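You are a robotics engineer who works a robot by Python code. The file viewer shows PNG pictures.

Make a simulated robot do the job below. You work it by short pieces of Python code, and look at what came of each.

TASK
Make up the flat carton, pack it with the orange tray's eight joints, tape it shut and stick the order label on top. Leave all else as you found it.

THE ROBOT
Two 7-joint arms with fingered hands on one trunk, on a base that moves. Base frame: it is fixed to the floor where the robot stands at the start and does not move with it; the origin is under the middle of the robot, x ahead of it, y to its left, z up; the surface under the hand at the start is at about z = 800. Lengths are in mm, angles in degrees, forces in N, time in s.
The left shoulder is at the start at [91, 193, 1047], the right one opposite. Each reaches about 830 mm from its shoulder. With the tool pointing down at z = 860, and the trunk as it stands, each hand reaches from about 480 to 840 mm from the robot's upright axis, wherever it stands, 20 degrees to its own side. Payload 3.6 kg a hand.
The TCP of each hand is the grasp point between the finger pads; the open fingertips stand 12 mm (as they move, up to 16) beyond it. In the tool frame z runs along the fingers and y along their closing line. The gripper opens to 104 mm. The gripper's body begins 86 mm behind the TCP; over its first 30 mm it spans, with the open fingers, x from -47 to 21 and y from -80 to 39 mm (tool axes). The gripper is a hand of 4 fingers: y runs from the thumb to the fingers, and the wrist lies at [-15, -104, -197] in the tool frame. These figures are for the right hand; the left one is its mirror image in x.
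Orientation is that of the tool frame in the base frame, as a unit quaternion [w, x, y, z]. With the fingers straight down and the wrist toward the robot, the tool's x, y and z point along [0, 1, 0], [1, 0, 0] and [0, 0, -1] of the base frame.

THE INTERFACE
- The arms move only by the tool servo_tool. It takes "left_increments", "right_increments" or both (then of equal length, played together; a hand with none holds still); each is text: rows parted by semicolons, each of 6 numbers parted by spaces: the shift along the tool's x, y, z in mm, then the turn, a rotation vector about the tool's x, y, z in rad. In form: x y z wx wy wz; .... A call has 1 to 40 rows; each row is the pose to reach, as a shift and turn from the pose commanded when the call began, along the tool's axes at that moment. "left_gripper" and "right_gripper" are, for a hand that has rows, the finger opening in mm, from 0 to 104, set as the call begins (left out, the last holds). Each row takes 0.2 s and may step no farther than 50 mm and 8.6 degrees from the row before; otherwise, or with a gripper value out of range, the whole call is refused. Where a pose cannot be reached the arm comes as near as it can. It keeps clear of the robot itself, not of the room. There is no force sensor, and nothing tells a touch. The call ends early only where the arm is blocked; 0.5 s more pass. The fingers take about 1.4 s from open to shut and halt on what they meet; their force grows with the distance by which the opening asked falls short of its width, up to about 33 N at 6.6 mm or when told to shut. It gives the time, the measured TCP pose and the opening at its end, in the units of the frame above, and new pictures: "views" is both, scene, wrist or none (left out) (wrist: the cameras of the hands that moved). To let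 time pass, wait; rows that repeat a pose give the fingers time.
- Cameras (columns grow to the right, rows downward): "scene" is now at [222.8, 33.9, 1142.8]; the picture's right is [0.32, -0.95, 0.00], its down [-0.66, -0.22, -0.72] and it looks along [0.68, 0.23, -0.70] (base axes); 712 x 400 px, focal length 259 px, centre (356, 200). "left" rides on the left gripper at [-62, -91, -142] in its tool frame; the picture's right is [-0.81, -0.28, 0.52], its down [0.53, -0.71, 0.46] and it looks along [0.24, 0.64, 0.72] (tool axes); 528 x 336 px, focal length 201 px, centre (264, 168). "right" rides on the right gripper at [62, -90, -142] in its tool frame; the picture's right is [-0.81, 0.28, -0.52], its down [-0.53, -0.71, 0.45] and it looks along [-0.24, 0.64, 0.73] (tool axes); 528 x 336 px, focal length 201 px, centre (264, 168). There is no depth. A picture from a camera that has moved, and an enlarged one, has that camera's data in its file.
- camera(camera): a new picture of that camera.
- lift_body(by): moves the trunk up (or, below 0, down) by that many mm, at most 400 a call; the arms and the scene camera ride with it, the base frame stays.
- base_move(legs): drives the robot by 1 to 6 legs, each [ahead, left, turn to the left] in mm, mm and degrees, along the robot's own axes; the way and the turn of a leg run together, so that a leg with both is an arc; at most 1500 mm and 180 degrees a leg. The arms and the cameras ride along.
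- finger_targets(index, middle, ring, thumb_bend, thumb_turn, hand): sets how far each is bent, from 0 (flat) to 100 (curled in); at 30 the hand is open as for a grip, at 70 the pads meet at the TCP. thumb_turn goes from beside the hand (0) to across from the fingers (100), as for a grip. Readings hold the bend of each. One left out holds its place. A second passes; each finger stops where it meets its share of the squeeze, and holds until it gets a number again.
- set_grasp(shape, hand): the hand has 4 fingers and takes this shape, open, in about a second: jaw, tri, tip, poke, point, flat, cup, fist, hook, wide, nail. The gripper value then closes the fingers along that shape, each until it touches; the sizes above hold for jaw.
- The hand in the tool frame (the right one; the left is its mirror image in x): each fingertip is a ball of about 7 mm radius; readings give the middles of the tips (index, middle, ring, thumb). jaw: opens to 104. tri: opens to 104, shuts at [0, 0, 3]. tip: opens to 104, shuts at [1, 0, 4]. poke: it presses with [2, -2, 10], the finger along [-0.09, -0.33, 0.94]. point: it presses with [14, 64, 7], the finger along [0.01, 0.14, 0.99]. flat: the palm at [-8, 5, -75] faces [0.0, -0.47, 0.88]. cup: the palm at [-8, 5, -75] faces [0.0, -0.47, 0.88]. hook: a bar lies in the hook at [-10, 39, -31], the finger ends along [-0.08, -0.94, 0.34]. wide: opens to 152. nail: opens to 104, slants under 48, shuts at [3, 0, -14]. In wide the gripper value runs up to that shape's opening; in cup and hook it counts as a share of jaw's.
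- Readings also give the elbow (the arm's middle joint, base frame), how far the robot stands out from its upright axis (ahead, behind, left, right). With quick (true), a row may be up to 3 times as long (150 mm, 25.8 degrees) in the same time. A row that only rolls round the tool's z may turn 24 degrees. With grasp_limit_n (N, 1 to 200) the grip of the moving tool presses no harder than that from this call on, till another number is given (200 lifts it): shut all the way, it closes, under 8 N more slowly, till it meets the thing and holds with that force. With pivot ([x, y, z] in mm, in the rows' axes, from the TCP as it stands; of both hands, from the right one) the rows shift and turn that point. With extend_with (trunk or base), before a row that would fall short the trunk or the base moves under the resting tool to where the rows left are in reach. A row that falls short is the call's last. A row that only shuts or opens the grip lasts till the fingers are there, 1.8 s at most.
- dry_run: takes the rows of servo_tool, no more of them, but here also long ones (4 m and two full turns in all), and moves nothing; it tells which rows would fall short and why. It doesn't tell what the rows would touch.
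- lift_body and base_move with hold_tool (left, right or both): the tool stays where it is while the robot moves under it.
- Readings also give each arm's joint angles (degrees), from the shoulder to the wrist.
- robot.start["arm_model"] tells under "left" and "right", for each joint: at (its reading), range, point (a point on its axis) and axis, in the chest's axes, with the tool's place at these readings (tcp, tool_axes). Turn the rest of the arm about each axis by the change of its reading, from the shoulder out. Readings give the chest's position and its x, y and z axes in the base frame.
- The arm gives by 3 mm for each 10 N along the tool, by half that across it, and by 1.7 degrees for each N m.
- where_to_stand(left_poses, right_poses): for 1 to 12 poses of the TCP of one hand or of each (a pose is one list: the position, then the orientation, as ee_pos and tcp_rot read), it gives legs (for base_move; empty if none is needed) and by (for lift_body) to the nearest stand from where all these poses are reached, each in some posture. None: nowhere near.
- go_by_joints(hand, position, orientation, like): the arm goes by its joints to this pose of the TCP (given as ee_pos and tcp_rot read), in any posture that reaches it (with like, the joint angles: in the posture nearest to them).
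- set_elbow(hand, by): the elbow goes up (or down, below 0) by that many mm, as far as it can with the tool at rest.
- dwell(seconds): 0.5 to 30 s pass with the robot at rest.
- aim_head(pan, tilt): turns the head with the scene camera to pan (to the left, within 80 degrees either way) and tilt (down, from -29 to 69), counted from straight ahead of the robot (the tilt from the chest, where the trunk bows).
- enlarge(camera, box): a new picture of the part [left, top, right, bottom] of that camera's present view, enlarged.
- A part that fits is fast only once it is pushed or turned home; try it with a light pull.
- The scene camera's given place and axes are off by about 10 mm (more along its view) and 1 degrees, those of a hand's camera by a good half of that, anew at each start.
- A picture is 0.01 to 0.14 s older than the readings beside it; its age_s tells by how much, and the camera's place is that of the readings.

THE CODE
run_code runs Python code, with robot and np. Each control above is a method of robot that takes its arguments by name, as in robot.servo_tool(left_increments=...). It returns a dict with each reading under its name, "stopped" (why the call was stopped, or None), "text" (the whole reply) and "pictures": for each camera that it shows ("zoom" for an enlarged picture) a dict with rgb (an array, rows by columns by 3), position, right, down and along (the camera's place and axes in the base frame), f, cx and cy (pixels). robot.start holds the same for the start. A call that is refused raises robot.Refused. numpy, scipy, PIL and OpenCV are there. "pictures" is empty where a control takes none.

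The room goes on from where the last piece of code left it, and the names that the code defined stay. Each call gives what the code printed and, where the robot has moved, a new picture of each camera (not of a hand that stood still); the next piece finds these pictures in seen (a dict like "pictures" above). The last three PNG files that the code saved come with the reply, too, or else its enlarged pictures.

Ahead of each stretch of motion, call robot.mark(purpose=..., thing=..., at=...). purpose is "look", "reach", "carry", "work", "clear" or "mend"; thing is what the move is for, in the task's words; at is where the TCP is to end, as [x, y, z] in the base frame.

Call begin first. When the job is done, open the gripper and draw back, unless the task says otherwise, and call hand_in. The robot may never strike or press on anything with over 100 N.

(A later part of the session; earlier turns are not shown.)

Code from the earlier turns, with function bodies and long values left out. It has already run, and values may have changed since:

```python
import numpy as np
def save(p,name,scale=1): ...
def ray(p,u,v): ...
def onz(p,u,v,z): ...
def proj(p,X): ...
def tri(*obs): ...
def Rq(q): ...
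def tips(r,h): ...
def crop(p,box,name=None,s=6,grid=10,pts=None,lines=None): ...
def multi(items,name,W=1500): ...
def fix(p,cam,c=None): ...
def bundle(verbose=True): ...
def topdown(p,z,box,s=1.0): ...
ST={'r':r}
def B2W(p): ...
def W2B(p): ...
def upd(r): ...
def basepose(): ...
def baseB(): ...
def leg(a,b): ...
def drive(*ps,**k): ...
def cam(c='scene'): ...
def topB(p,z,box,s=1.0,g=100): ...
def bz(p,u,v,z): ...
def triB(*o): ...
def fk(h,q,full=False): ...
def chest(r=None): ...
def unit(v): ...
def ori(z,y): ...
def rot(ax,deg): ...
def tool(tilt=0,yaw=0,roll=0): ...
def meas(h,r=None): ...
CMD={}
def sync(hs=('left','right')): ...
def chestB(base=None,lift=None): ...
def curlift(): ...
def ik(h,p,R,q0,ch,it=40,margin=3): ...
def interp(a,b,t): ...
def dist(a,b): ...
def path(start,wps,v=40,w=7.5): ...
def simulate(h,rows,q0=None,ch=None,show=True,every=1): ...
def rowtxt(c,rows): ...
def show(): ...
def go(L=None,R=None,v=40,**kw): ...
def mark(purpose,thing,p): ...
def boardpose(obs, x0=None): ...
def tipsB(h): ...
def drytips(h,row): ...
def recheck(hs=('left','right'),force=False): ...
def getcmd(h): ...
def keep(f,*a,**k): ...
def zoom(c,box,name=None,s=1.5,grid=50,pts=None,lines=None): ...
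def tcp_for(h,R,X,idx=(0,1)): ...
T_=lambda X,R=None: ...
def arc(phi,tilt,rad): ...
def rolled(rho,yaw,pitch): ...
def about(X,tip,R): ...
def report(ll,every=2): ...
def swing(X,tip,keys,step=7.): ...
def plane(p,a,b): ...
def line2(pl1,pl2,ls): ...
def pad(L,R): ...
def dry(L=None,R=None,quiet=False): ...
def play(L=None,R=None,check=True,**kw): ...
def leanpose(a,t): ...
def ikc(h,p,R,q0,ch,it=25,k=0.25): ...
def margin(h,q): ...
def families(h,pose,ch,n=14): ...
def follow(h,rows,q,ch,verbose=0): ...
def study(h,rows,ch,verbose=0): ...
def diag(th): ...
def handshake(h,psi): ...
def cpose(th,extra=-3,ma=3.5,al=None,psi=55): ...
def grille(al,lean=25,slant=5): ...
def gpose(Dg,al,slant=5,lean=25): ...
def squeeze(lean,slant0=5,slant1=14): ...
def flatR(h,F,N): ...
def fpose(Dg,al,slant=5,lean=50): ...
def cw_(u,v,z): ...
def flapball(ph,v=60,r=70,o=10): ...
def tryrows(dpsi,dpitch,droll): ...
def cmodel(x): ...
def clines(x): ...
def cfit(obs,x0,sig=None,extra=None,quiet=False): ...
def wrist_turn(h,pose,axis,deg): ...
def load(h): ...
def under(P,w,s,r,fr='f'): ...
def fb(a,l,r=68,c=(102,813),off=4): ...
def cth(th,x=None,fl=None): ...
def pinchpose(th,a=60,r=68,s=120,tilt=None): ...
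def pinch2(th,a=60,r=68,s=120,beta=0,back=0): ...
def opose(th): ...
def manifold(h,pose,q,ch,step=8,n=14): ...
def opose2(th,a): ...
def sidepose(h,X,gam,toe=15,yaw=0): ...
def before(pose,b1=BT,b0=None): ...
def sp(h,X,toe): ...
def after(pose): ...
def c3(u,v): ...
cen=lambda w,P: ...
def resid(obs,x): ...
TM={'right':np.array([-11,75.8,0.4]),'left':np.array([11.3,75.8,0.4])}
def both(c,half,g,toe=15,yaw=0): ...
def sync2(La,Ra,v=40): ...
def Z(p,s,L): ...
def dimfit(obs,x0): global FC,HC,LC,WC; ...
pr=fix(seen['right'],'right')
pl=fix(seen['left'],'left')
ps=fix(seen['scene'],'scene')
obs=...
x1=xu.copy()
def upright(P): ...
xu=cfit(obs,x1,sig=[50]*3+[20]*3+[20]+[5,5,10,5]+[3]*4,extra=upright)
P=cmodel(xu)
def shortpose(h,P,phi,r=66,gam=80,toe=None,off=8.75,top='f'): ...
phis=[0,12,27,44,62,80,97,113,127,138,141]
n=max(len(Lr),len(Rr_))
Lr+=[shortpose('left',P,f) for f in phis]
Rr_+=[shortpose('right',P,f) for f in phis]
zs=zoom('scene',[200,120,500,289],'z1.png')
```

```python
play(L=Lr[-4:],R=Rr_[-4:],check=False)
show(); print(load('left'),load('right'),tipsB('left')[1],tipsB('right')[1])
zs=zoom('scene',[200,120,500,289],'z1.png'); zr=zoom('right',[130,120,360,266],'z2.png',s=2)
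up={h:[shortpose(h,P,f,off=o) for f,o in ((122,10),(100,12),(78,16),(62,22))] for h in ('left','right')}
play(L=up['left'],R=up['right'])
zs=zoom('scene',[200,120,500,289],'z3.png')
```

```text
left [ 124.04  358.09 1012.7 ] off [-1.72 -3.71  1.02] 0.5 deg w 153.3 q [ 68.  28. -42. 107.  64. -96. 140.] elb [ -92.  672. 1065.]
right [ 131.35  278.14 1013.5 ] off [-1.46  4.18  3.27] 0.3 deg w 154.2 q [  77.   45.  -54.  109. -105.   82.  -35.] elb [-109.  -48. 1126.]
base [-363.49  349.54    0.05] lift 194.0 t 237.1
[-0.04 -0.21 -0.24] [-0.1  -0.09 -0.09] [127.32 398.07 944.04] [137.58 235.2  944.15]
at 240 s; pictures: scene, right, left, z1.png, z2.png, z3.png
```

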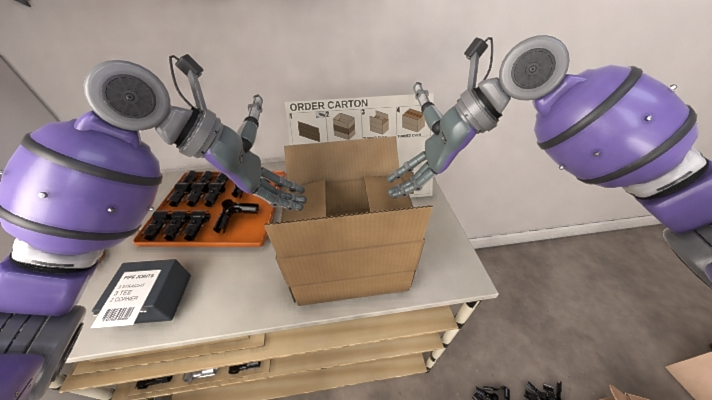

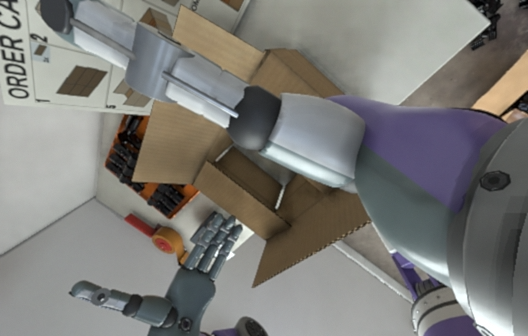

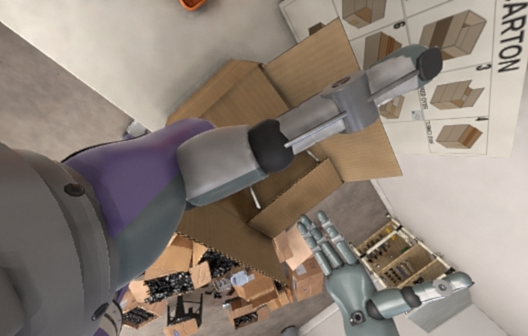

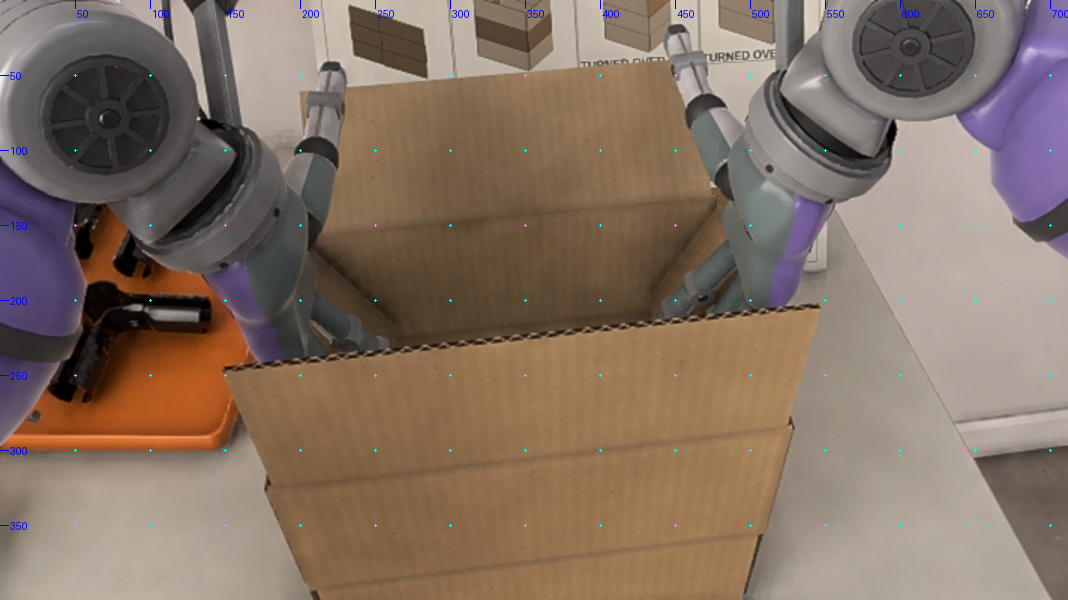

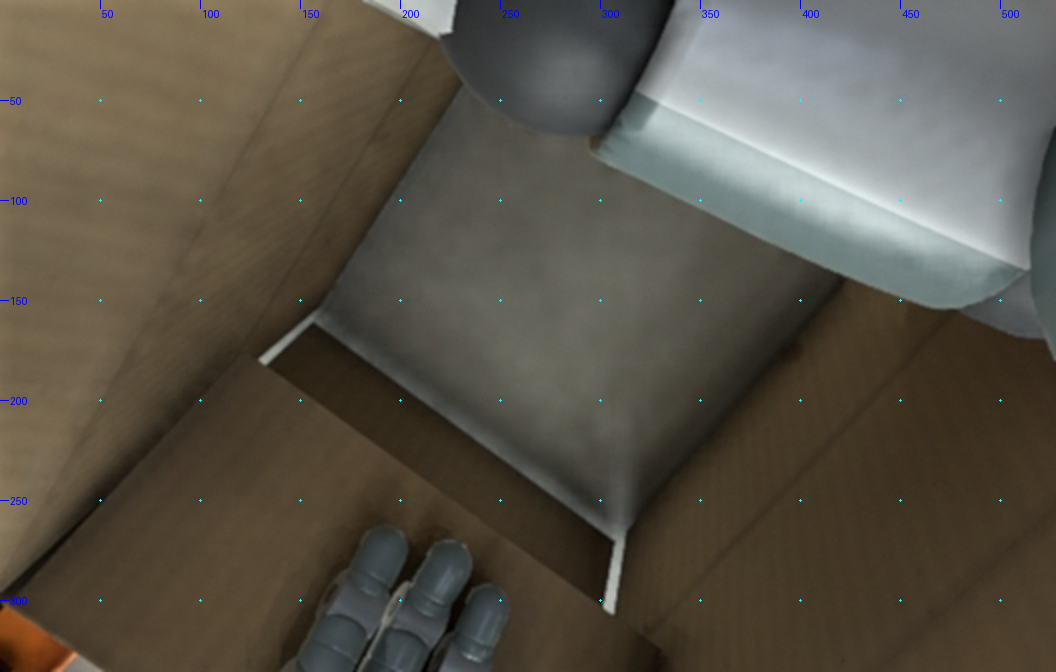

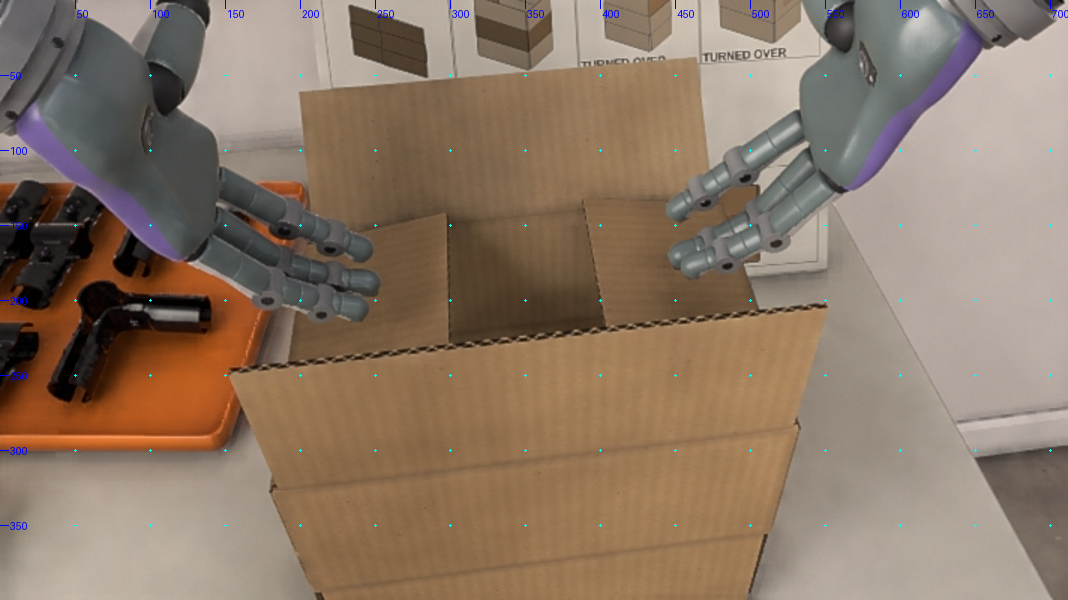

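```python
pr=fix(seen['right'],'right'); pl=fix(seen['left'],'left'); ps=fix(seen['scene'],'scene')
obs=Z(zs,1.5,[('ADfA',231,371),('ADfD',826,305),('Af',271,490),('Df',800,422),('Ar',314,592),('Dr',768,534),('CBfB',301,92),('CBfC',695,58),('BAfB',446,213),('DCfC',584,199)])
obs+=Z(ps,1,[('ADrA',297,305),('ADrD',409,291)])+Z(pr,1,[('ADfA',252,287),('CBfB',132,180),('CBfC',179,7)])+Z(pl,1,[('CBfC',401,175),('CBfB',337,20)])
x1=xu.copy(); x1[8]=85; x1[10]=85; x1[6]=88
xu=cfit(obs,x1,sig=[50]*3+[20]*3+[20]+[5,10,10,10]+[3]*4,extra=upright); print(resid(obs,xu)); P=cmodel(xu)
print({k:P[k].round(0) for k in ['Af','Bf','Cf','Df','CBfB','CBfC','ADfA','ADfD']})
mark('reach','bottom long flaps',[220,330,1075])
upd(robot.set_grasp(shape='wide',hand='left')); print(ST['r']['left_fingertips'],ST['r']['left_bend'],ST['r']['right_fingertips'])
```

```text
pos [ 42.23 451.29 991.94] rot [ 0.49 90.02 -0.42] theta 87.6 front [ -2.  83. -47.  79.] rear [-1. -1. -6. -3.] res mm 4.0
[('ADfA', [-0.0, 0.0]), ('ADfD', [-0.0, 1.0]), ('Af', [1.0, -1.0]), ('Df', [-2.0, 2.0]), ('Ar', [1.0, -2.0]), ('Dr', [-0.0, -3.0]), ('CBfB', [0.0, 3.0]), ('CBfC', [2.0, 3.0]), ('BAfB', [3.0, -1.0]), ('DCfC', [-1.0, -0.0]), ('ADrA', [3.0, 1.0]), ('ADrD', [-0.0, -2.0]), ('ADfA', [-3.0, 3.0]), ('CBfB', [-0.0, 3.0]), ('CBfC', [4.0, -2.0]), ('CBfC', [0.0, 1.0]), ('CBfB', [-2.0, -4.0])]
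{'Af': array([ 42., 451., 992.]), 'Bf': array([222., 442., 992.]), 'Cf': array([219., 182., 992.]), 'Df': array([ 40., 191., 992.]), 'CBfB': array([ 287.,  438., 1054.]), 'CBfC': array([ 285.,  185., 1053.]), 'ADfA': array([  39.,  448., 1082.]), 'ADfD': array([  37.,  195., 1082.])}
[[-5.8, 82.6, -14.0], [10.6, 83.0, -13.0], [27.9, 83.9, -16.3], [-6.4, -83.6, -13.1]] [14.0, 16.0, 12.0, 0.0, 98.0] [[8.6, 73.8, -4.4], [-19.1, 78.2, -0.7], [-31.4, 72.9, -5.6], [108.0, -35.7, -83.3]]
at 241 s; pictures: scene, left
```

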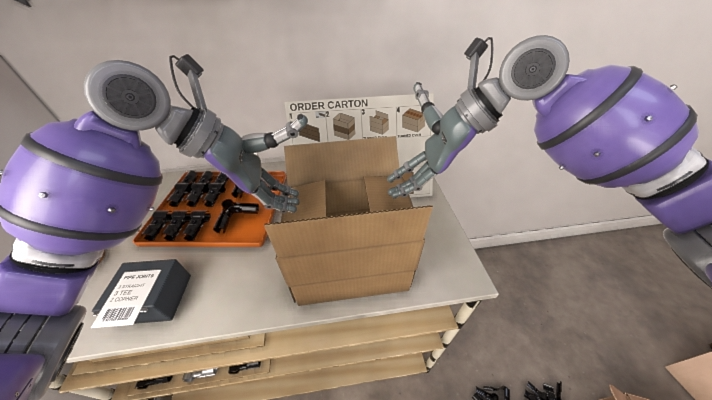

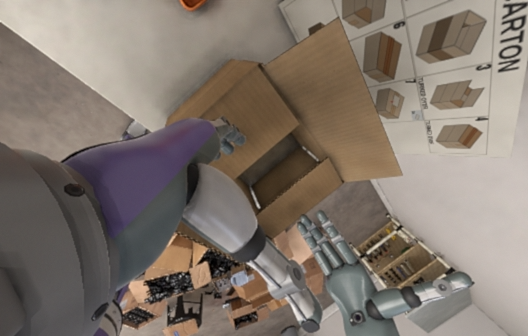

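```python
TW=np.array([10.6,83,-13.])
def hook(d,z,pitch=-20,l=335): return about([d,l,z],TW,tool(pitch,-1))
cur=CMD['left']; X0=cur[0]+cur[1]@TW
Lw=[about(X0+[10,-5,55],TW,interp(cur,hook(0,0),0.2)[1]),about([270,345,1100],TW,interp(cur,hook(0,0),0.85)[1]),hook(308,1085),hook(307,1046)+(20,)]
def edge(z,l=192): return sidepose('right',[131,l,z],82,15,yaw=-2)
Rw=[edge(1025),edge(1004)+(10,),edge(994)+(5,)]
Lr=path(cur,Lw,v=35); Rr_=path(CMD['right'],Rw,v=15)
o=simulate('left',Lr,every=4); print([ (p+R@[-6.4,-83.6,-13]).round(0).tolist() for p,R in Lr][::3])
play(L=Lr,R=Rr_)
show(); print(load('right'),tipsB('right')[:3],tipsB('left'))
zs=zoom('scene',[200,100,500,269],'z1.png')
```

```text
0 [ 122.  378. 1131.] err 0 0 q [ 75.  30. -30. 104.  83. -99. 133.] elb [ -75.  686. 1101.] wr [  99.  541. 1283.]
4 [ 133.  358. 1154.] err 0 0 q [  90.   23.  -40.   92.   81. -108.  111.] elb [ -31.  646. 1161.] wr [ 132.  486. 1339.]
8 [ 167.  338. 1138.] err 0 0 q [ 101.   14.  -51.   76.   72. -108.   82.] elb [  -8.  597. 1206.] wr [ 167.  416. 1348.]
12 [ 209.  324. 1114.] err 0 0 q [ 107.    6.  -62.   62.   63. -101.   54.] elb [  -2.  547. 1235.] wr [ 187.  351. 1335.]
15 [ 224.  326. 1062.] err 0 0 q [103.   5. -67.  60.  59. -95.  48.] elb [  -3.  542. 1214.] wr [ 194.  341. 1283.]
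[[109.0, 368.0, 1215.0], [96.0, 344.0, 1236.0], [105.0, 326.0, 1215.0], [116.0, 314.0, 1191.0], [138.0, 315.0, 1159.0], [150.0, 321.0, 1103.0]]
left [ 225.23  326.18 1061.3 ] off [ 0.84  0.34 -0.87] 0.2 deg w 151.4 q [107.   6. -75.  60.  66. -90.  50.] elb [  -1.  549. 1235.]
right [ 130.97  208.92 1069.5 ] off [-1.22  0.15  0.77] 0.3 deg w 154.3 q [ 70.  56. -40. 102. -82.  78. -55.] elb [-156.  -90. 1135.]
base [-363.49  349.54    0.05] lift 194.0 t 245.4
[-0.16  0.01 -0.06] [[ 148.56  186.91 1000.61]
 [ 118.89  193.89  997.06]
 [ 107.4   189.52  997.87]] [[ 307.98  318.57 1046.02]
 [ 307.86  335.28 1045.18]
 [ 310.06  352.83 1047.75]
 [ 152.02  327.81 1103.37]]
at 245 s; pictures: scene, right, left, z1.png
```

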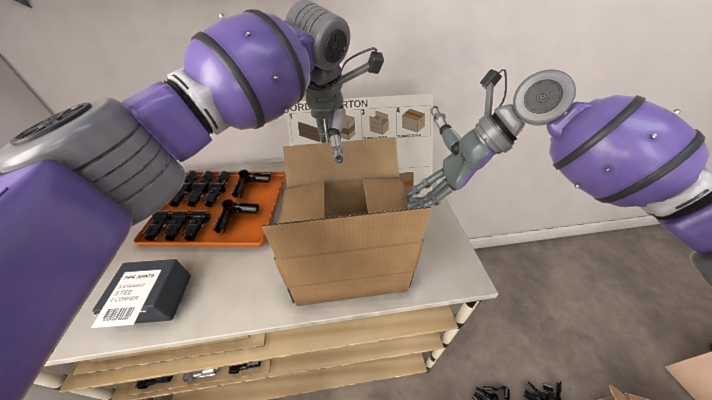

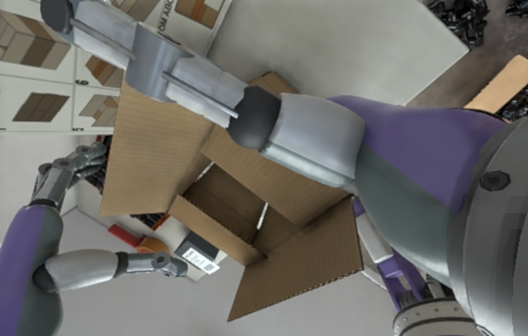

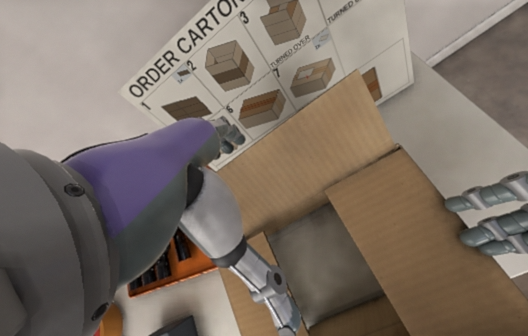

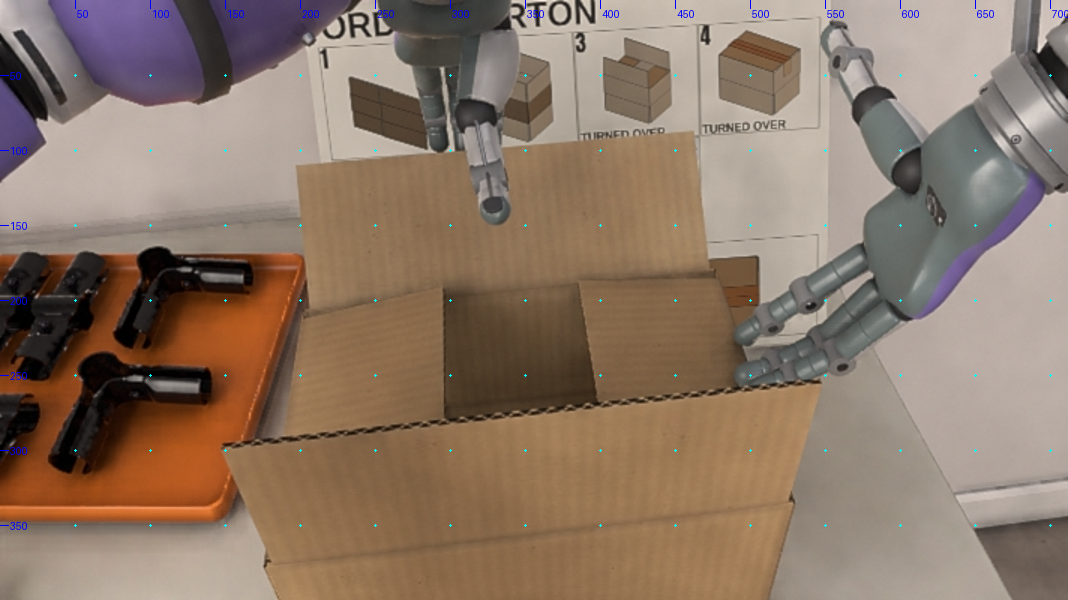

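```python
mark('work','bottom long flaps: fold in',[130,330,990])
Lr=[hook(303,1041),hook(293,1042),hook(280,1052),hook(262,1061),hook(240,1065),hook(218,1064),hook(200,1059),hook(187,1055),hook(185,1053,-13),hook(185,1051,-6),hook(185,1050,0)]
Rr_=[edge(990),edge(986)]
play(L=Lr,R=Rr_)
show(); print(load('right'),load('left'),tipsB('right')[:3],tipsB('left'))
zs=zoom('scene',[200,120,500,289],'z1.png')
```

```text
STOPPED: stopped in row 11 (left hand): the arm was blocked; the commanded pose is now the measured one
  cmd of left changed by [ 0.16  0.31 22.37] 4.8 deg
  cmd of right changed by [-3.01 -0.57  4.08] 1.3 deg
Traceback (most recent call last):
  File "code142", line 4, in <module>
    play(L=Lr,R=Rr_)
    ~~~~^^^^^^^^^^^^
  File "code61", line 16, in play
    if not _play1(L,R,**kw): raise Exception('stopped')
                             ^^^^^^^^^^^^^^^^^^^^^^^^^^
Exception: stopped
at 248 s; pictures: scene, right, left
```

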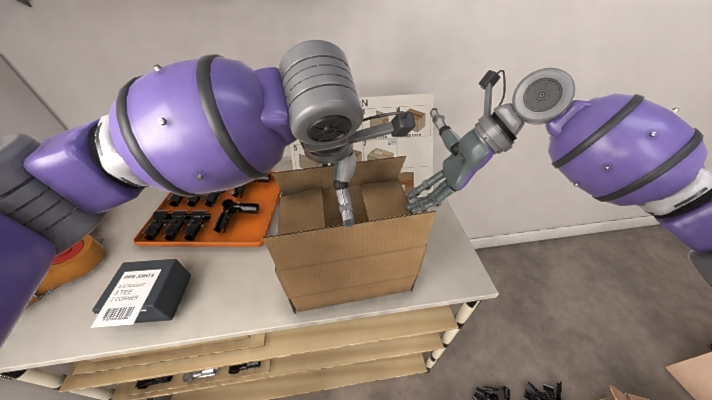

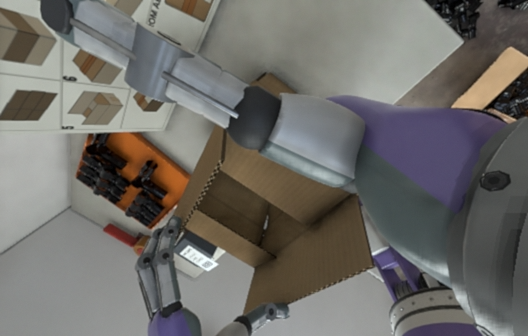

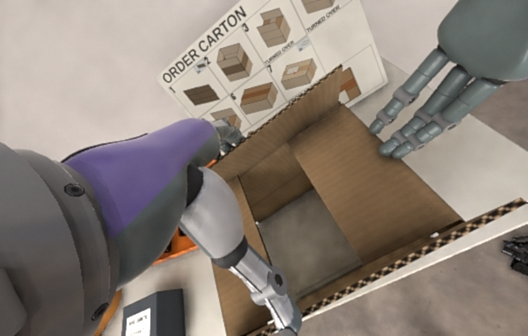

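```python
show(); print(load('right'),load('left'),tipsB('right')[:3],tipsB('left'),ST['r']['left_fingertips'])
pr=cam('right'); pl=cam('left'); ps=cam('scene')
zs=zoom('scene',[200,140,520,320],'z1.png'); crop(pr,(130,60,400,336),'z2.png',3,20); crop(pl,(180,40,528,336),'z3.png',3,20)
```

```text
left [ 103.62  325.65 1064.  ] off [ 1.62 -0.51  4.63] 1.8 deg w 150.3 q [104.  21. -77. 111.  57. -98.  83.] elb [ -15.  628. 1211.]
right [ 128.68  209.68 1068.6 ] off [-0.5   1.49  3.79] 1.0 deg w 154.3 q [ 71.  55. -40. 102. -80.  80. -54.] elb [-149.  -86. 1137.]
base [-363.27  349.51    0.06] lift 194.0 t 248.2
[-0.05  0.56 -0.01] [-0.05  1.03  0.19] [[143.56 187.76 999.05]
 [116.5  195.83 998.  ]
 [105.61 189.09 996.78]] [[ 185.58  317.51 1067.84]
 [ 186.05  334.08 1066.53]
 [ 187.71  351.83 1070.31]
 [  20.9   327.47 1088.72]] [[-7.3, 81.1, -13.0], [9.3, 81.5, -12.0], [27.0, 82.5, -16.2], [0.5, -85.0, -15.2]]
at 248 s; pictures: z1.png, z2.png, z3.png
```

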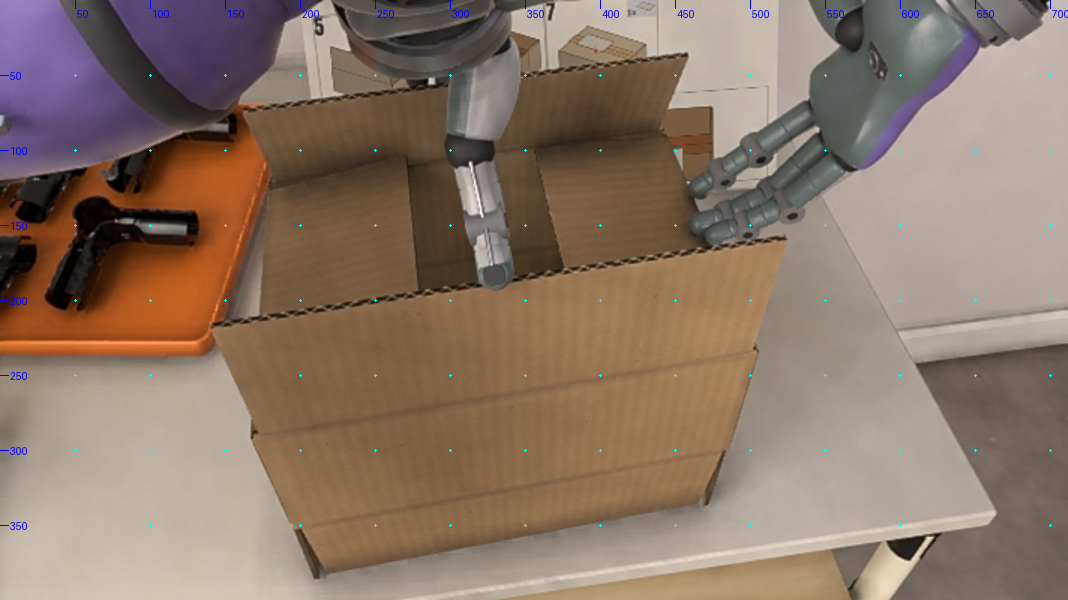

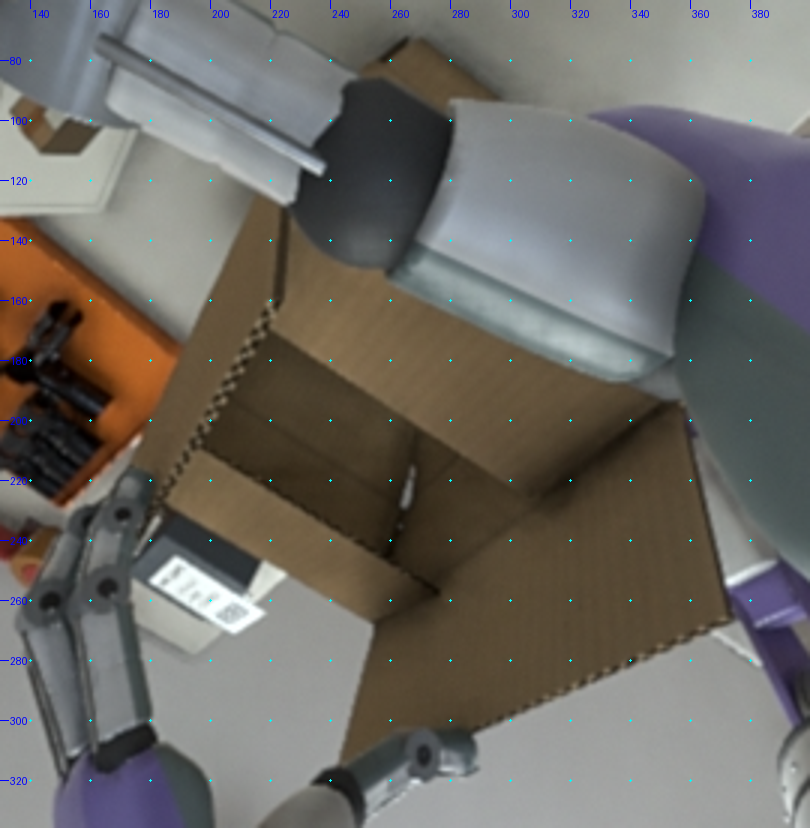

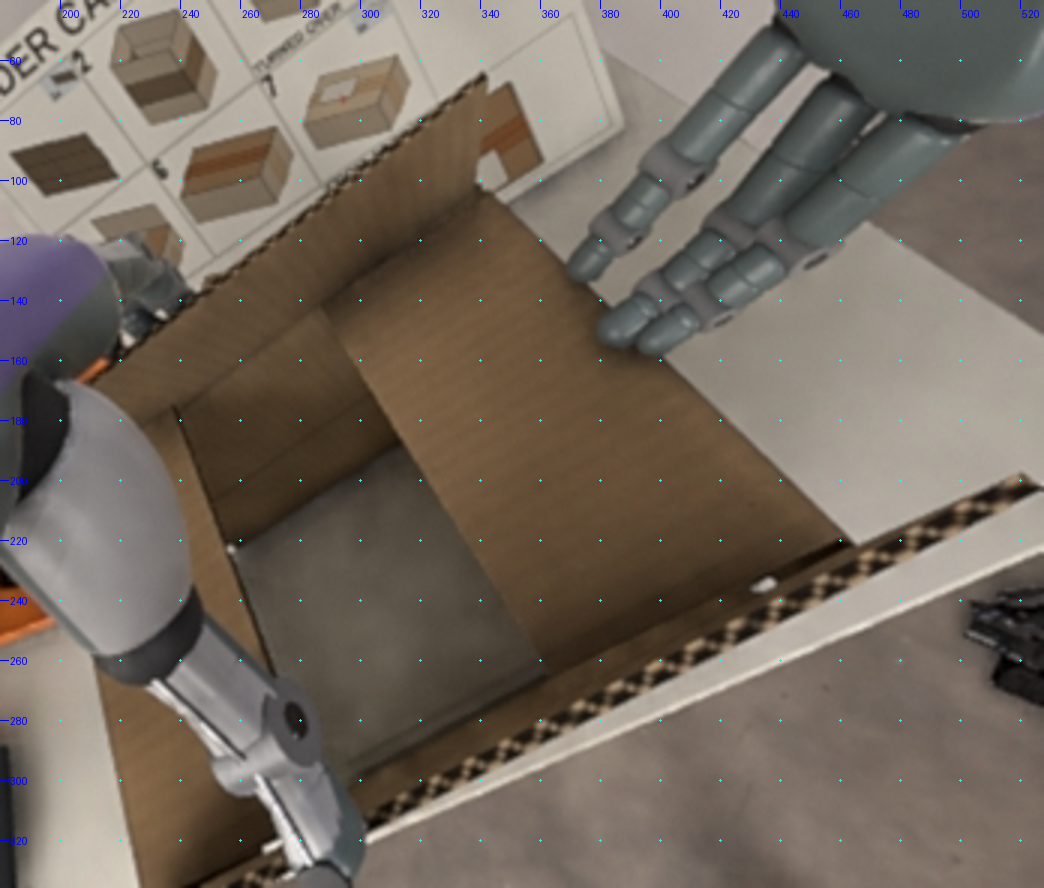

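```python
def C3(p,x0,y0,s,L): return [(p,k,x0+u/s,y0+v/s) for k,u,v in L]
obs=Z(zs,1.5,[('ADfA',213,326),('ADfD',785,238),('Af',252,434),('Df',757,350),('Ar',297,528),('Dr',724,452),('CBfB',244,112),('CBfC',686,55),('BAfB',406,156),('DCfC',535,148),('ADrA',329,572),('ADrD',703,501),('BArA',316,578),('DCrD',709,504)])
obs+=C3(pr,130,60,3,[('CBfC',272,305),('ADfD',729,619),('BAfA',439,593),('Af',374,624),('Df',681,402)])+C3(pl,180,40,3,[('CBfC',484,75),('ADfD',1025,479),('Df',853,543),('DCfC',322,310),('Cf',482,188)])
xu=cfit(obs,xu,sig=[50]*3+[20]*3+[20]+[5,10,60,10]+[10,5,5,5],extra=lambda P:[(P[k][2]-801)/2 for k in ('BArA','DCrD','BArB','DCrC')]); P=cmodel(xu)
print({k:P[k].round(0) for k in ['Af','Bf','Cf','Df','CBfB','CBfC','ADfA','ADfD']})
mark('mend','bottom long flaps',[100,326,1045])
pR,RR=CMD['right']
play(L=[hook(187,1064,-11),hook(187,1062,-14),hook(178,1058,-16),hook(167,1053,-18)],R=[edge(986),edge(980),edge(976)])
show(); print(load('right'),load('left'),tipsB('right')[:3],tipsB('left'))
zs=zoom('scene',[200,140,520,320],'z1.png',lines=clines(xu))
```

```text
pos [ 17.36 451.32 989.4 ] rot [-1.99 89.44  1.55] theta 88.5 front [-1. 90. 20. 81.] rear [ 5. -2. -6. -4.] res mm 4.0
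{'Af': array([ 17., 451., 989.]), 'Bf': array([197., 454., 991.]), 'Cf': array([208., 194., 992.]), 'Df': array([ 28., 192., 991.]), 'CBfB': array([ 166.,  449., 1075.]), 'CBfC': array([ 176.,  196., 1077.]), 'ADfA': array([  15.,  448., 1079.]), 'ADfD': array([  25.,  195., 1081.])}
left [  86.39  328.91 1073.4 ] off [2.52 3.06 7.12] 2.2 deg w 151.4 q [ 105.   19.  -74.  105.   67. -103.   80.] elb [ -12.  616. 1221.]
right [ 130.12  207.44 1058.5 ] off [-2.21 -1.28  6.69] 1.6 deg w 154.3 q [ 70.  55. -41. 102. -82.  79. -55.] elb [-154.  -89. 1130.]
base [-363.52  349.63    0.06] lift 194.0 t 249.7
[-0.55  0.75 -0.05] [ 0.19 -1.14  0.6 ] [[146.15 184.61 989.5 ]
 [118.1  198.09 995.43]
 [108.11 190.8  994.34]] [[ 173.76  323.98 1066.32]
 [ 173.17  341.19 1064.41]
 [ 172.36  356.28 1067.12]
 [  10.78  328.96 1110.78]]
at 250 s; pictures: scene, right, left, z1.png
```

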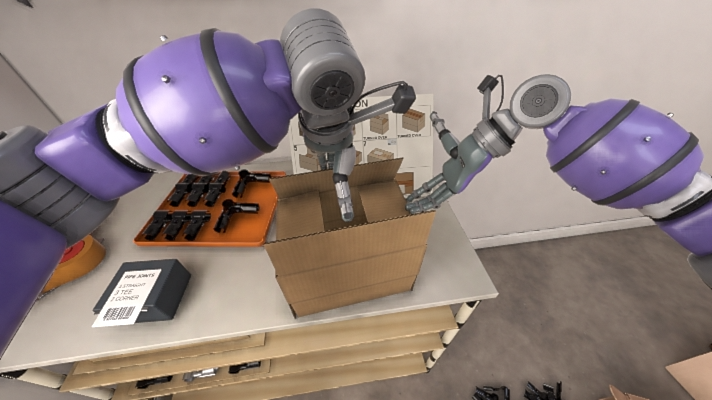

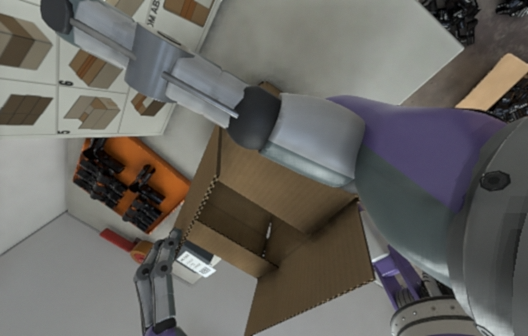

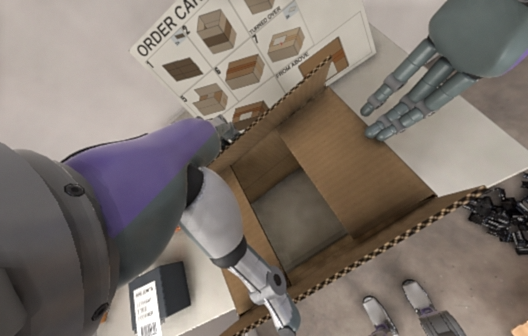

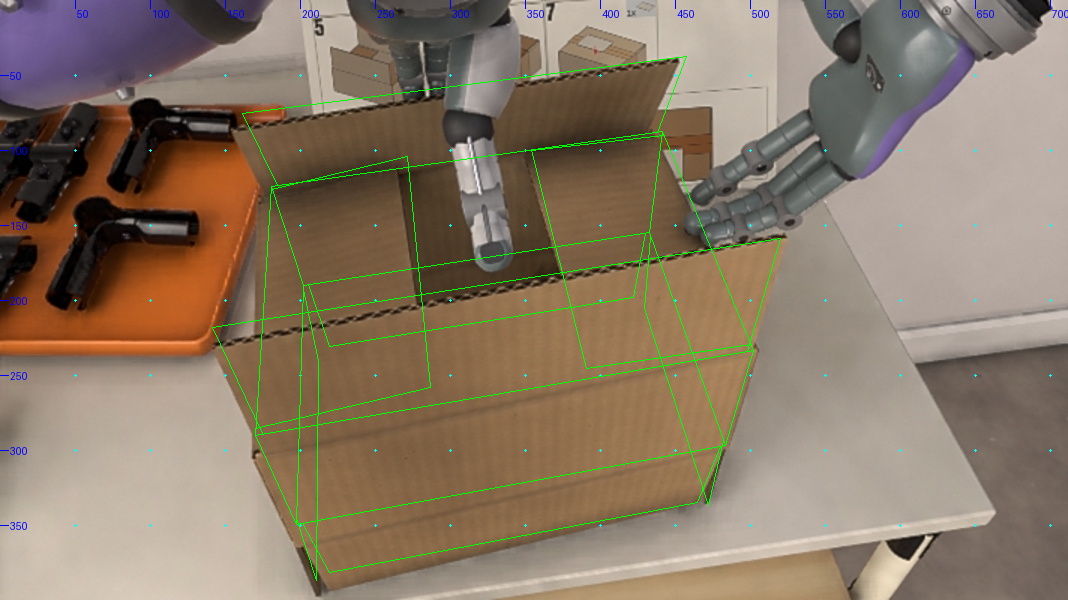

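```python
pr=fix(seen['right'],'right'); pl=fix(seen['left'],'left')
obs=Z(zs,1.5,[('ADfA',214,346),('ADfD',785,236),('Af',254,456),('Df',757,348),('Ar',297,546),('Dr',724,450),('CBfB',234,130),('CBfC',679,59),('BAfB',399,168),('DCfC',531,151),('ADrA',329,591),('ADrD',703,501),('BArA',318,595),('DCrD',709,504)])+Z(pl,1,[('CBfC',331,56),('ADfD',480,187),('Df',434,195),('DCfC',280,126)])
xu=cfit(obs,xu,sig=[50]*3+[20]*3+[20]+[5,10,60,10]+[10,5,5,5],extra=lambda P:[(P[k][2]-801)/2 for k in ('BArA','DCrD','BArB','DCrC')]); P=cmodel(xu)
print({k:P[k].round(0) for k in ['Af','Bf','Cf','Df','CBfB','CBfC','ADfA','ADfD','BAfA','BAfB']})
def rp(d,l,z,toe): return sidepose('right',[d,l,z],80,toe,yaw=3)
Rw=[edge(1000)+(12,),rp(115,215,1030,22),rp(95,300,1035,36),rp(88,376,1028,42),rp(88,378,1008,42)+(10,),rp(88,378,992,42)+(8,)]
Rr_=path(CMD['right'],Rw,v=30)
o=simulate('right',Rr_,every=3)
print(dry([hook(172,1053,-18,l=337)],Rr_))
```

```text
pos [  7.01 451.08 989.02] rot [-4.05 89.58  3.41] theta 87.4 front [-0. 91. 22. 81.] rear [ 4. -2. -6. -3.] res mm 7.1
{'Af': array([  7., 451., 989.]), 'Bf': array([187., 458., 990.]), 'Cf': array([208., 199., 992.]), 'Df': array([ 29., 192., 991.]), 'CBfB': array([ 153.,  452., 1073.]), 'CBfC': array([ 174.,  200., 1075.]), 'ADfA': array([   6.,  448., 1079.]), 'ADfD': array([  27.,  196., 1081.]), 'BAfA': array([  14.,  363., 1004.]), 'BAfB': array([ 187.,  369., 1005.])}
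0 [ 132.  209. 1063.] err 0 0 q [ 69.  55. -40. 102. -82.  78. -56.] elb [-156.  -89. 1131.] wr [  91.   42. 1206.]
3 [ 112.  223. 1106.] err 0 0 q [ 69.  56. -36. 103. -73.  78. -61.] elb [-157.  -91. 1133.] wr [  86.   36. 1227.]
6 [  93.  289. 1111.] err 0 0 q [ 62.  50. -35. 107. -69.  68. -62.] elb [-156.  -71. 1096.] wr [  76.   78. 1183.]
9 [  87.  357. 1102.] err 0 0 q [ 61.  41. -39. 108. -74.  61. -59.] elb [-140.  -35. 1067.] wr [  74.  140. 1153.]
12 [  87.  359. 1082.] err 0 0 q [ 59.  41. -40. 107. -75.  60. -62.] elb [-145.  -33. 1059.] wr [  74.  142. 1133.]
14 [  87.  359. 1066.] err 0 0 q [ 57.  40. -40. 106. -75.  60. -64.] elb [-149.  -31. 1053.] wr [  74.  142. 1117.]
every row is in reach
True
at 250 s; pictures: scene
```

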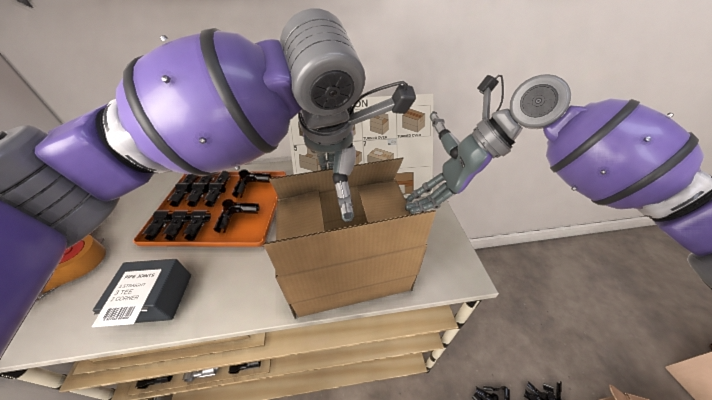

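```python
Rw=[edge(1000)+(12,),rp(118,215,1030,22),rp(100,300,1035,36),rp(92,378,1028,42),rp(92,382,1008,42)+(10,),rp(92,382,993,42)+(8,)]
mark('mend','bottom short flap: press it down',Rw[-1][0])
play(L=[hook(170,1053,-18,l=336),hook(173,1053,-18,l=337)],R=path(CMD['right'],Rw,v=30))
show(); print(load('right'),load('left'),tipsB('right')[:3],tipsB('left'))
zs=zoom('scene',[200,140,520,320],'z1.png',lines=clines(xu))
```

```text
left [  89.14  328.94 1065.  ] off [-0.73  1.09 -1.28] 0.2 deg w 151.0 q [ 104.   19.  -74.  103.   68. -102.   78.] elb [ -11.  617. 1213.]
right [  90.59  363.9  1066.6 ] off [-0.46  0.56 -0.68] 0.1 deg w 154.3 q [ 58.  39. -40. 105. -76.  60. -64.] elb [-143.  -30. 1052.]
base [-363.49  349.54    0.05] lift 194.0 t 253.9
[-0.03 -0.06  0.02] [0.11 0.04 0.09] [[111.06 378.39 996.53]
 [ 80.07 383.01 996.7 ]
 [ 70.77 374.9  985.12]] [[ 171.2   322.36 1052.39]
 [ 172.09  339.15 1051.18]
 [ 173.95  354.62 1054.28]
 [  14.1   329.34 1103.88]]
at 254 s; pictures: scene, right, left, z1.png
```

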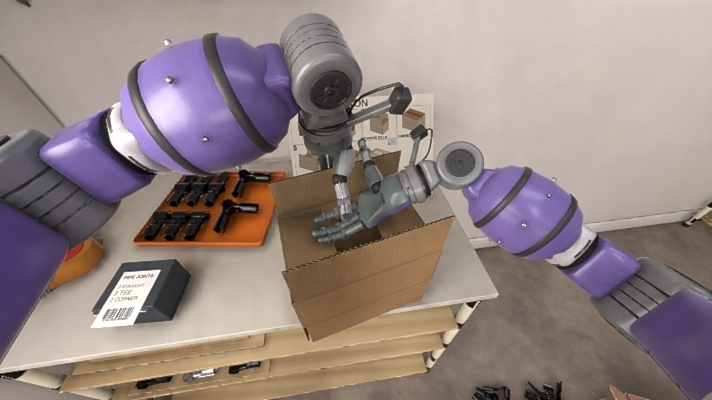

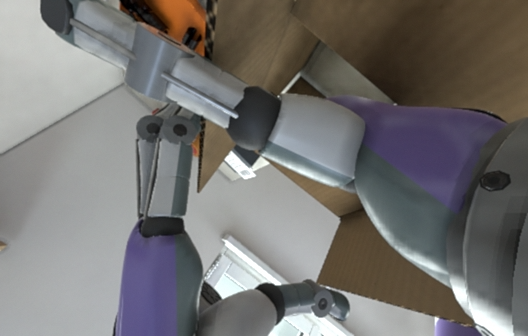

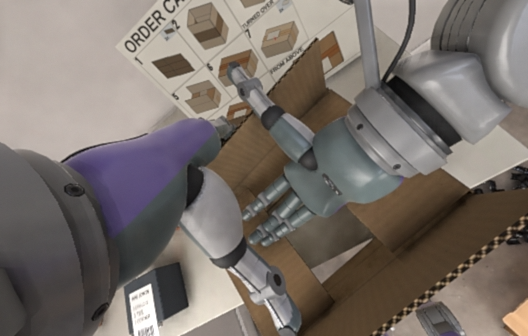

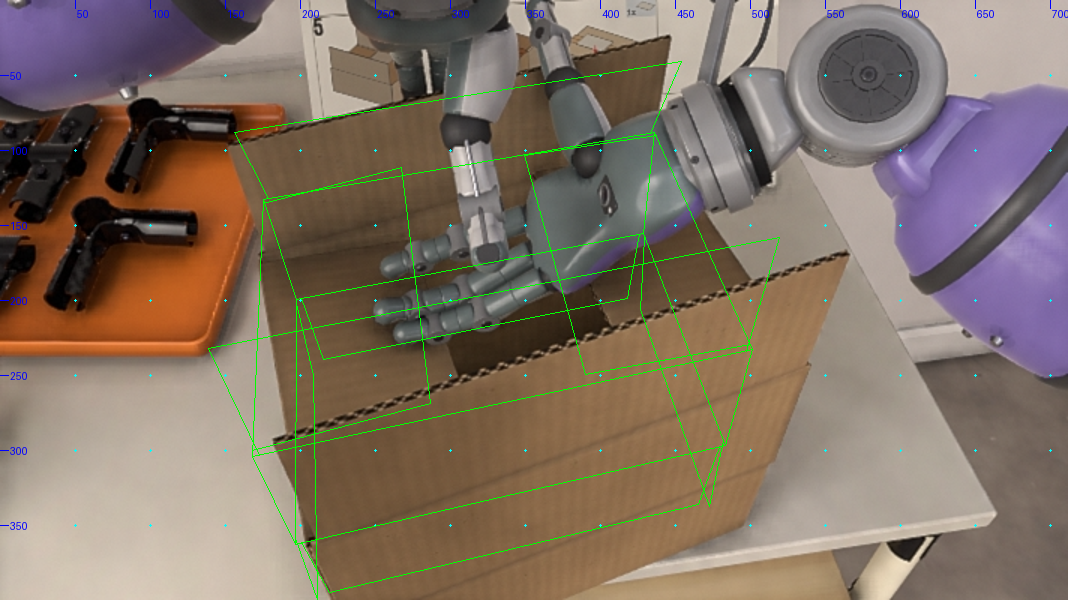

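```python
pr=cam('right'); pl=cam('left'); ps=cam('scene')
zs=zoom('scene',[200,140,560,360],'z1.png'); crop(pl,(180,0,528,336),'z3.png',3,20); crop(pr,(130,0,460,336),'z2.png',3,20)
```

```text
at 254 s; pictures: z1.png, z3.png, z2.png
```

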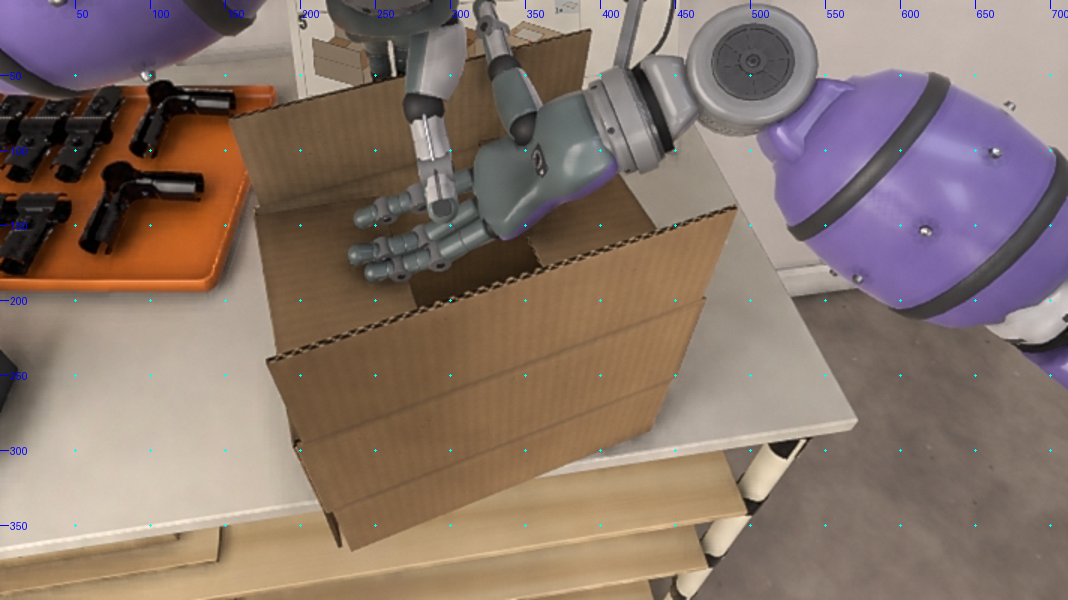

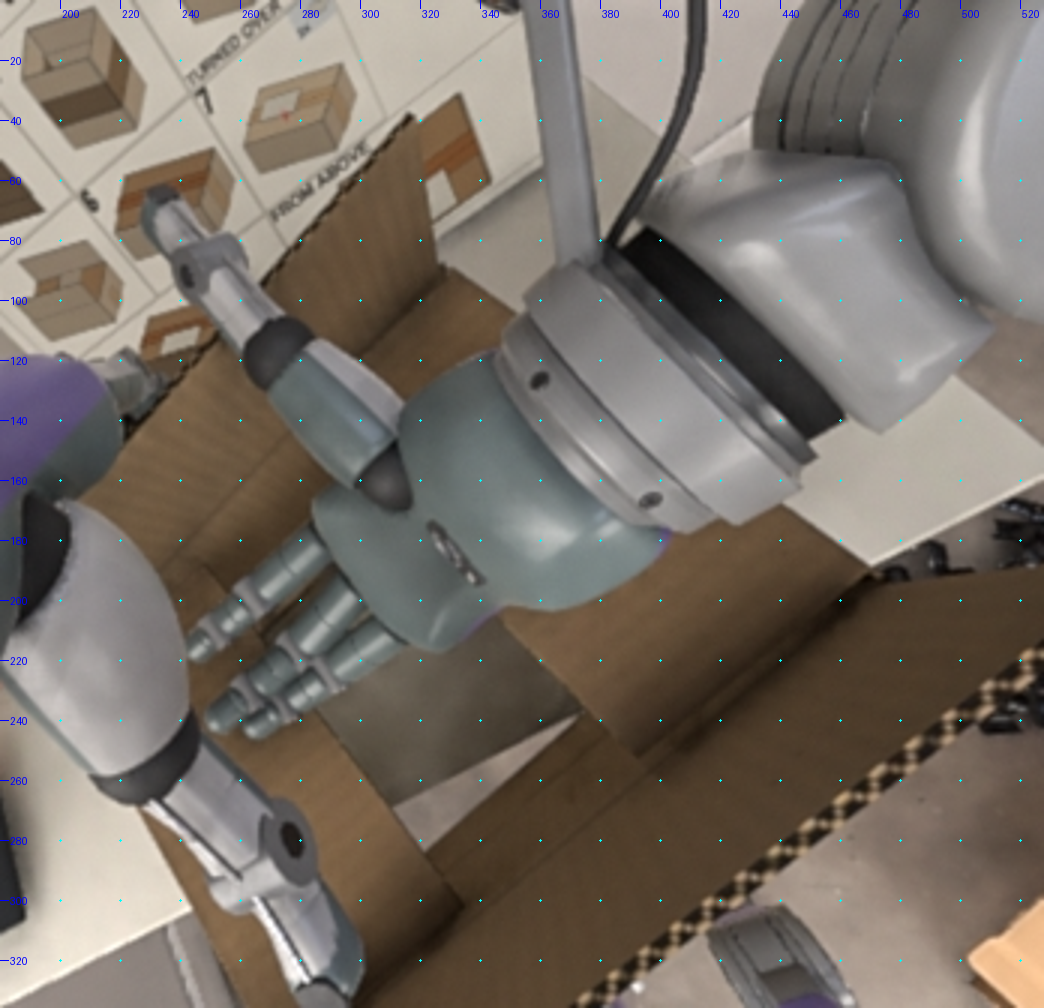

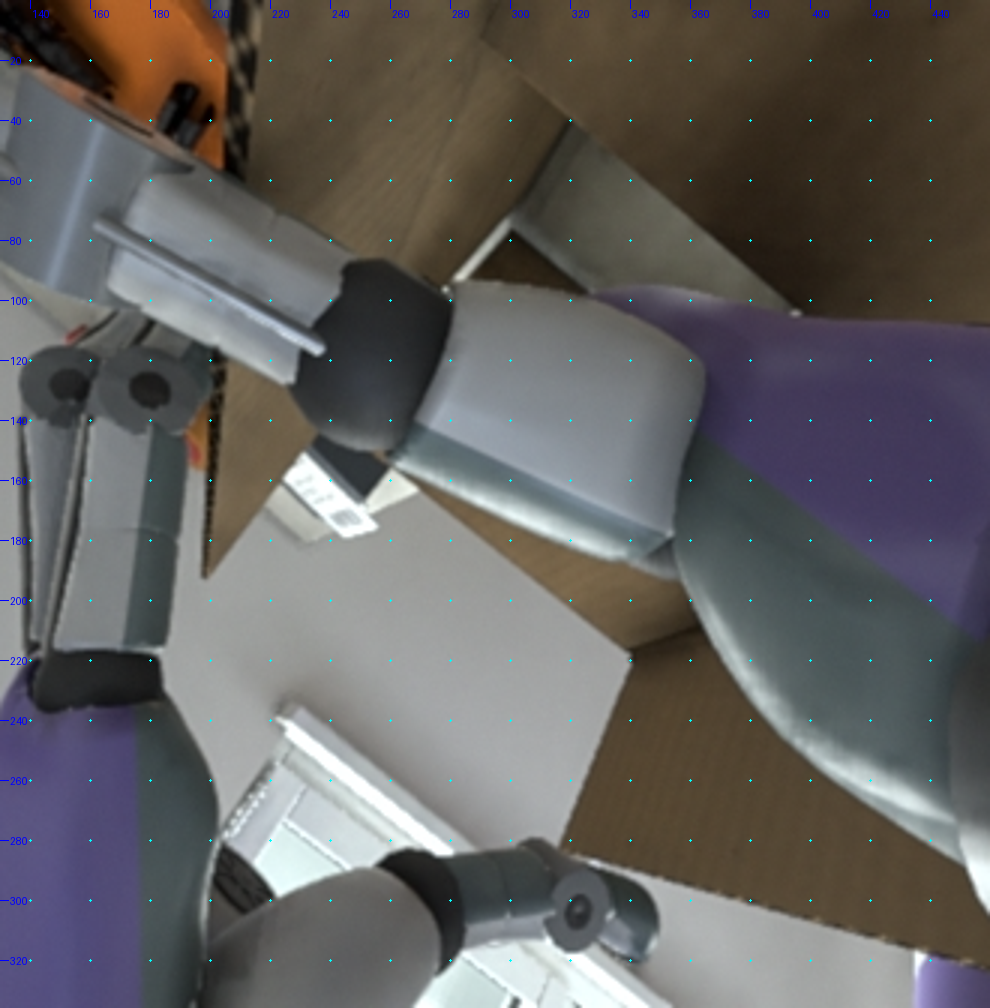

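```python
obs=Z(zs,1.5,[('ADfA',267,361),('ADfD',735,208),('Af',295,444),('Df',705,297),('Ar',325,514),('Dr',673,381),('CBfB',231,118),('CBfC',590,30),('Bf',256,212),('ADrA',352,550),('ADrD',650,431),('BArA',340,547)])
obs+=C3(pl,180,0,3,[('CBfC',412,115),('Cf',446,267),('Df',871,568),('DCfD',638,756),('BAfA',464,908),('BAfB',203,562)])+C3(pr,130,0,3,[('CBfB',205,577),('Af',631,653),('ADfA',559,849)])
xu=cfit(obs,xu,sig=[80]*3+[20]*3+[20]+[5,10,60,10]+[10,5,5,5],extra=lambda P:[(P[k][2]-801)/2 for k in ('BArA','DCrD','BArB','DCrC')]); P=cmodel(xu); print(resid(obs,xu))
print({k:P[k].round(0) for k in ['Af','Bf','Cf','Df','CBfB','CBfC','ADfA','ADfD','BAfA','BAfB','DCfC','DCfD','ADrA','ADrD']})
```

```text
pos [-39.72 421.47 988.61] rot [-9.93 89.23  9.66] theta 88.3 front [-1. 85.  3. 98.] rear [-0. -5. -6. -2.] res mm 4.1
[('ADfA', [1.0, 0.0]), ('ADfD', [-1.0, 1.0]), ('Af', [2.0, -1.0]), ('Df', [-3.0, 1.0]), ('Ar', [1.0, -4.0]), ('Dr', [-1.0, -4.0]), ('CBfB', [-0.0, 2.0]), ('CBfC', [0.0, 2.0]), ('Bf', [1.0, -1.0]), ('ADrA', [-1.0, 1.0]), ('ADrD', [-1.0, 0.0]), ('BArA', [0.0, 2.0]), ('CBfC', [-1.0, -2.0]), ('Cf', [-1.0, -1.0]), ('Df', [4.0, 2.0]), ('DCfD', [-1.0, 0.0]), ('BAfA', [1.0, -0.0]), ('BAfB', [-1.0, -1.0]), ('CBfB', [-1.0, 0.0]), ('Af', [-2.0, 4.0]), ('ADfA', [-0.0, 1.0])]
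{'Af': array([-40., 421., 989.]), 'Bf': array([137., 455., 990.]), 'Cf': array([193., 201., 991.]), 'Df': array([ 17., 168., 990.]), 'CBfB': array([ 133.,  451., 1080.]), 'CBfC': array([ 187.,  204., 1081.]), 'ADfA': array([ -41.,  418., 1079.]), 'ADfD': array([  13.,  171., 1080.]), 'BAfA': array([-20., 335., 976.]), 'BAfB': array([150., 367., 977.]), 'DCfC': array([173., 289., 999.]), 'DCfD': array([  3., 256., 998.]), 'ADrA': array([-38., 418., 798.]), 'ADrD': array([ 17., 171., 799.])}
at 254 s; pictures: none, as the robot has not moved
```

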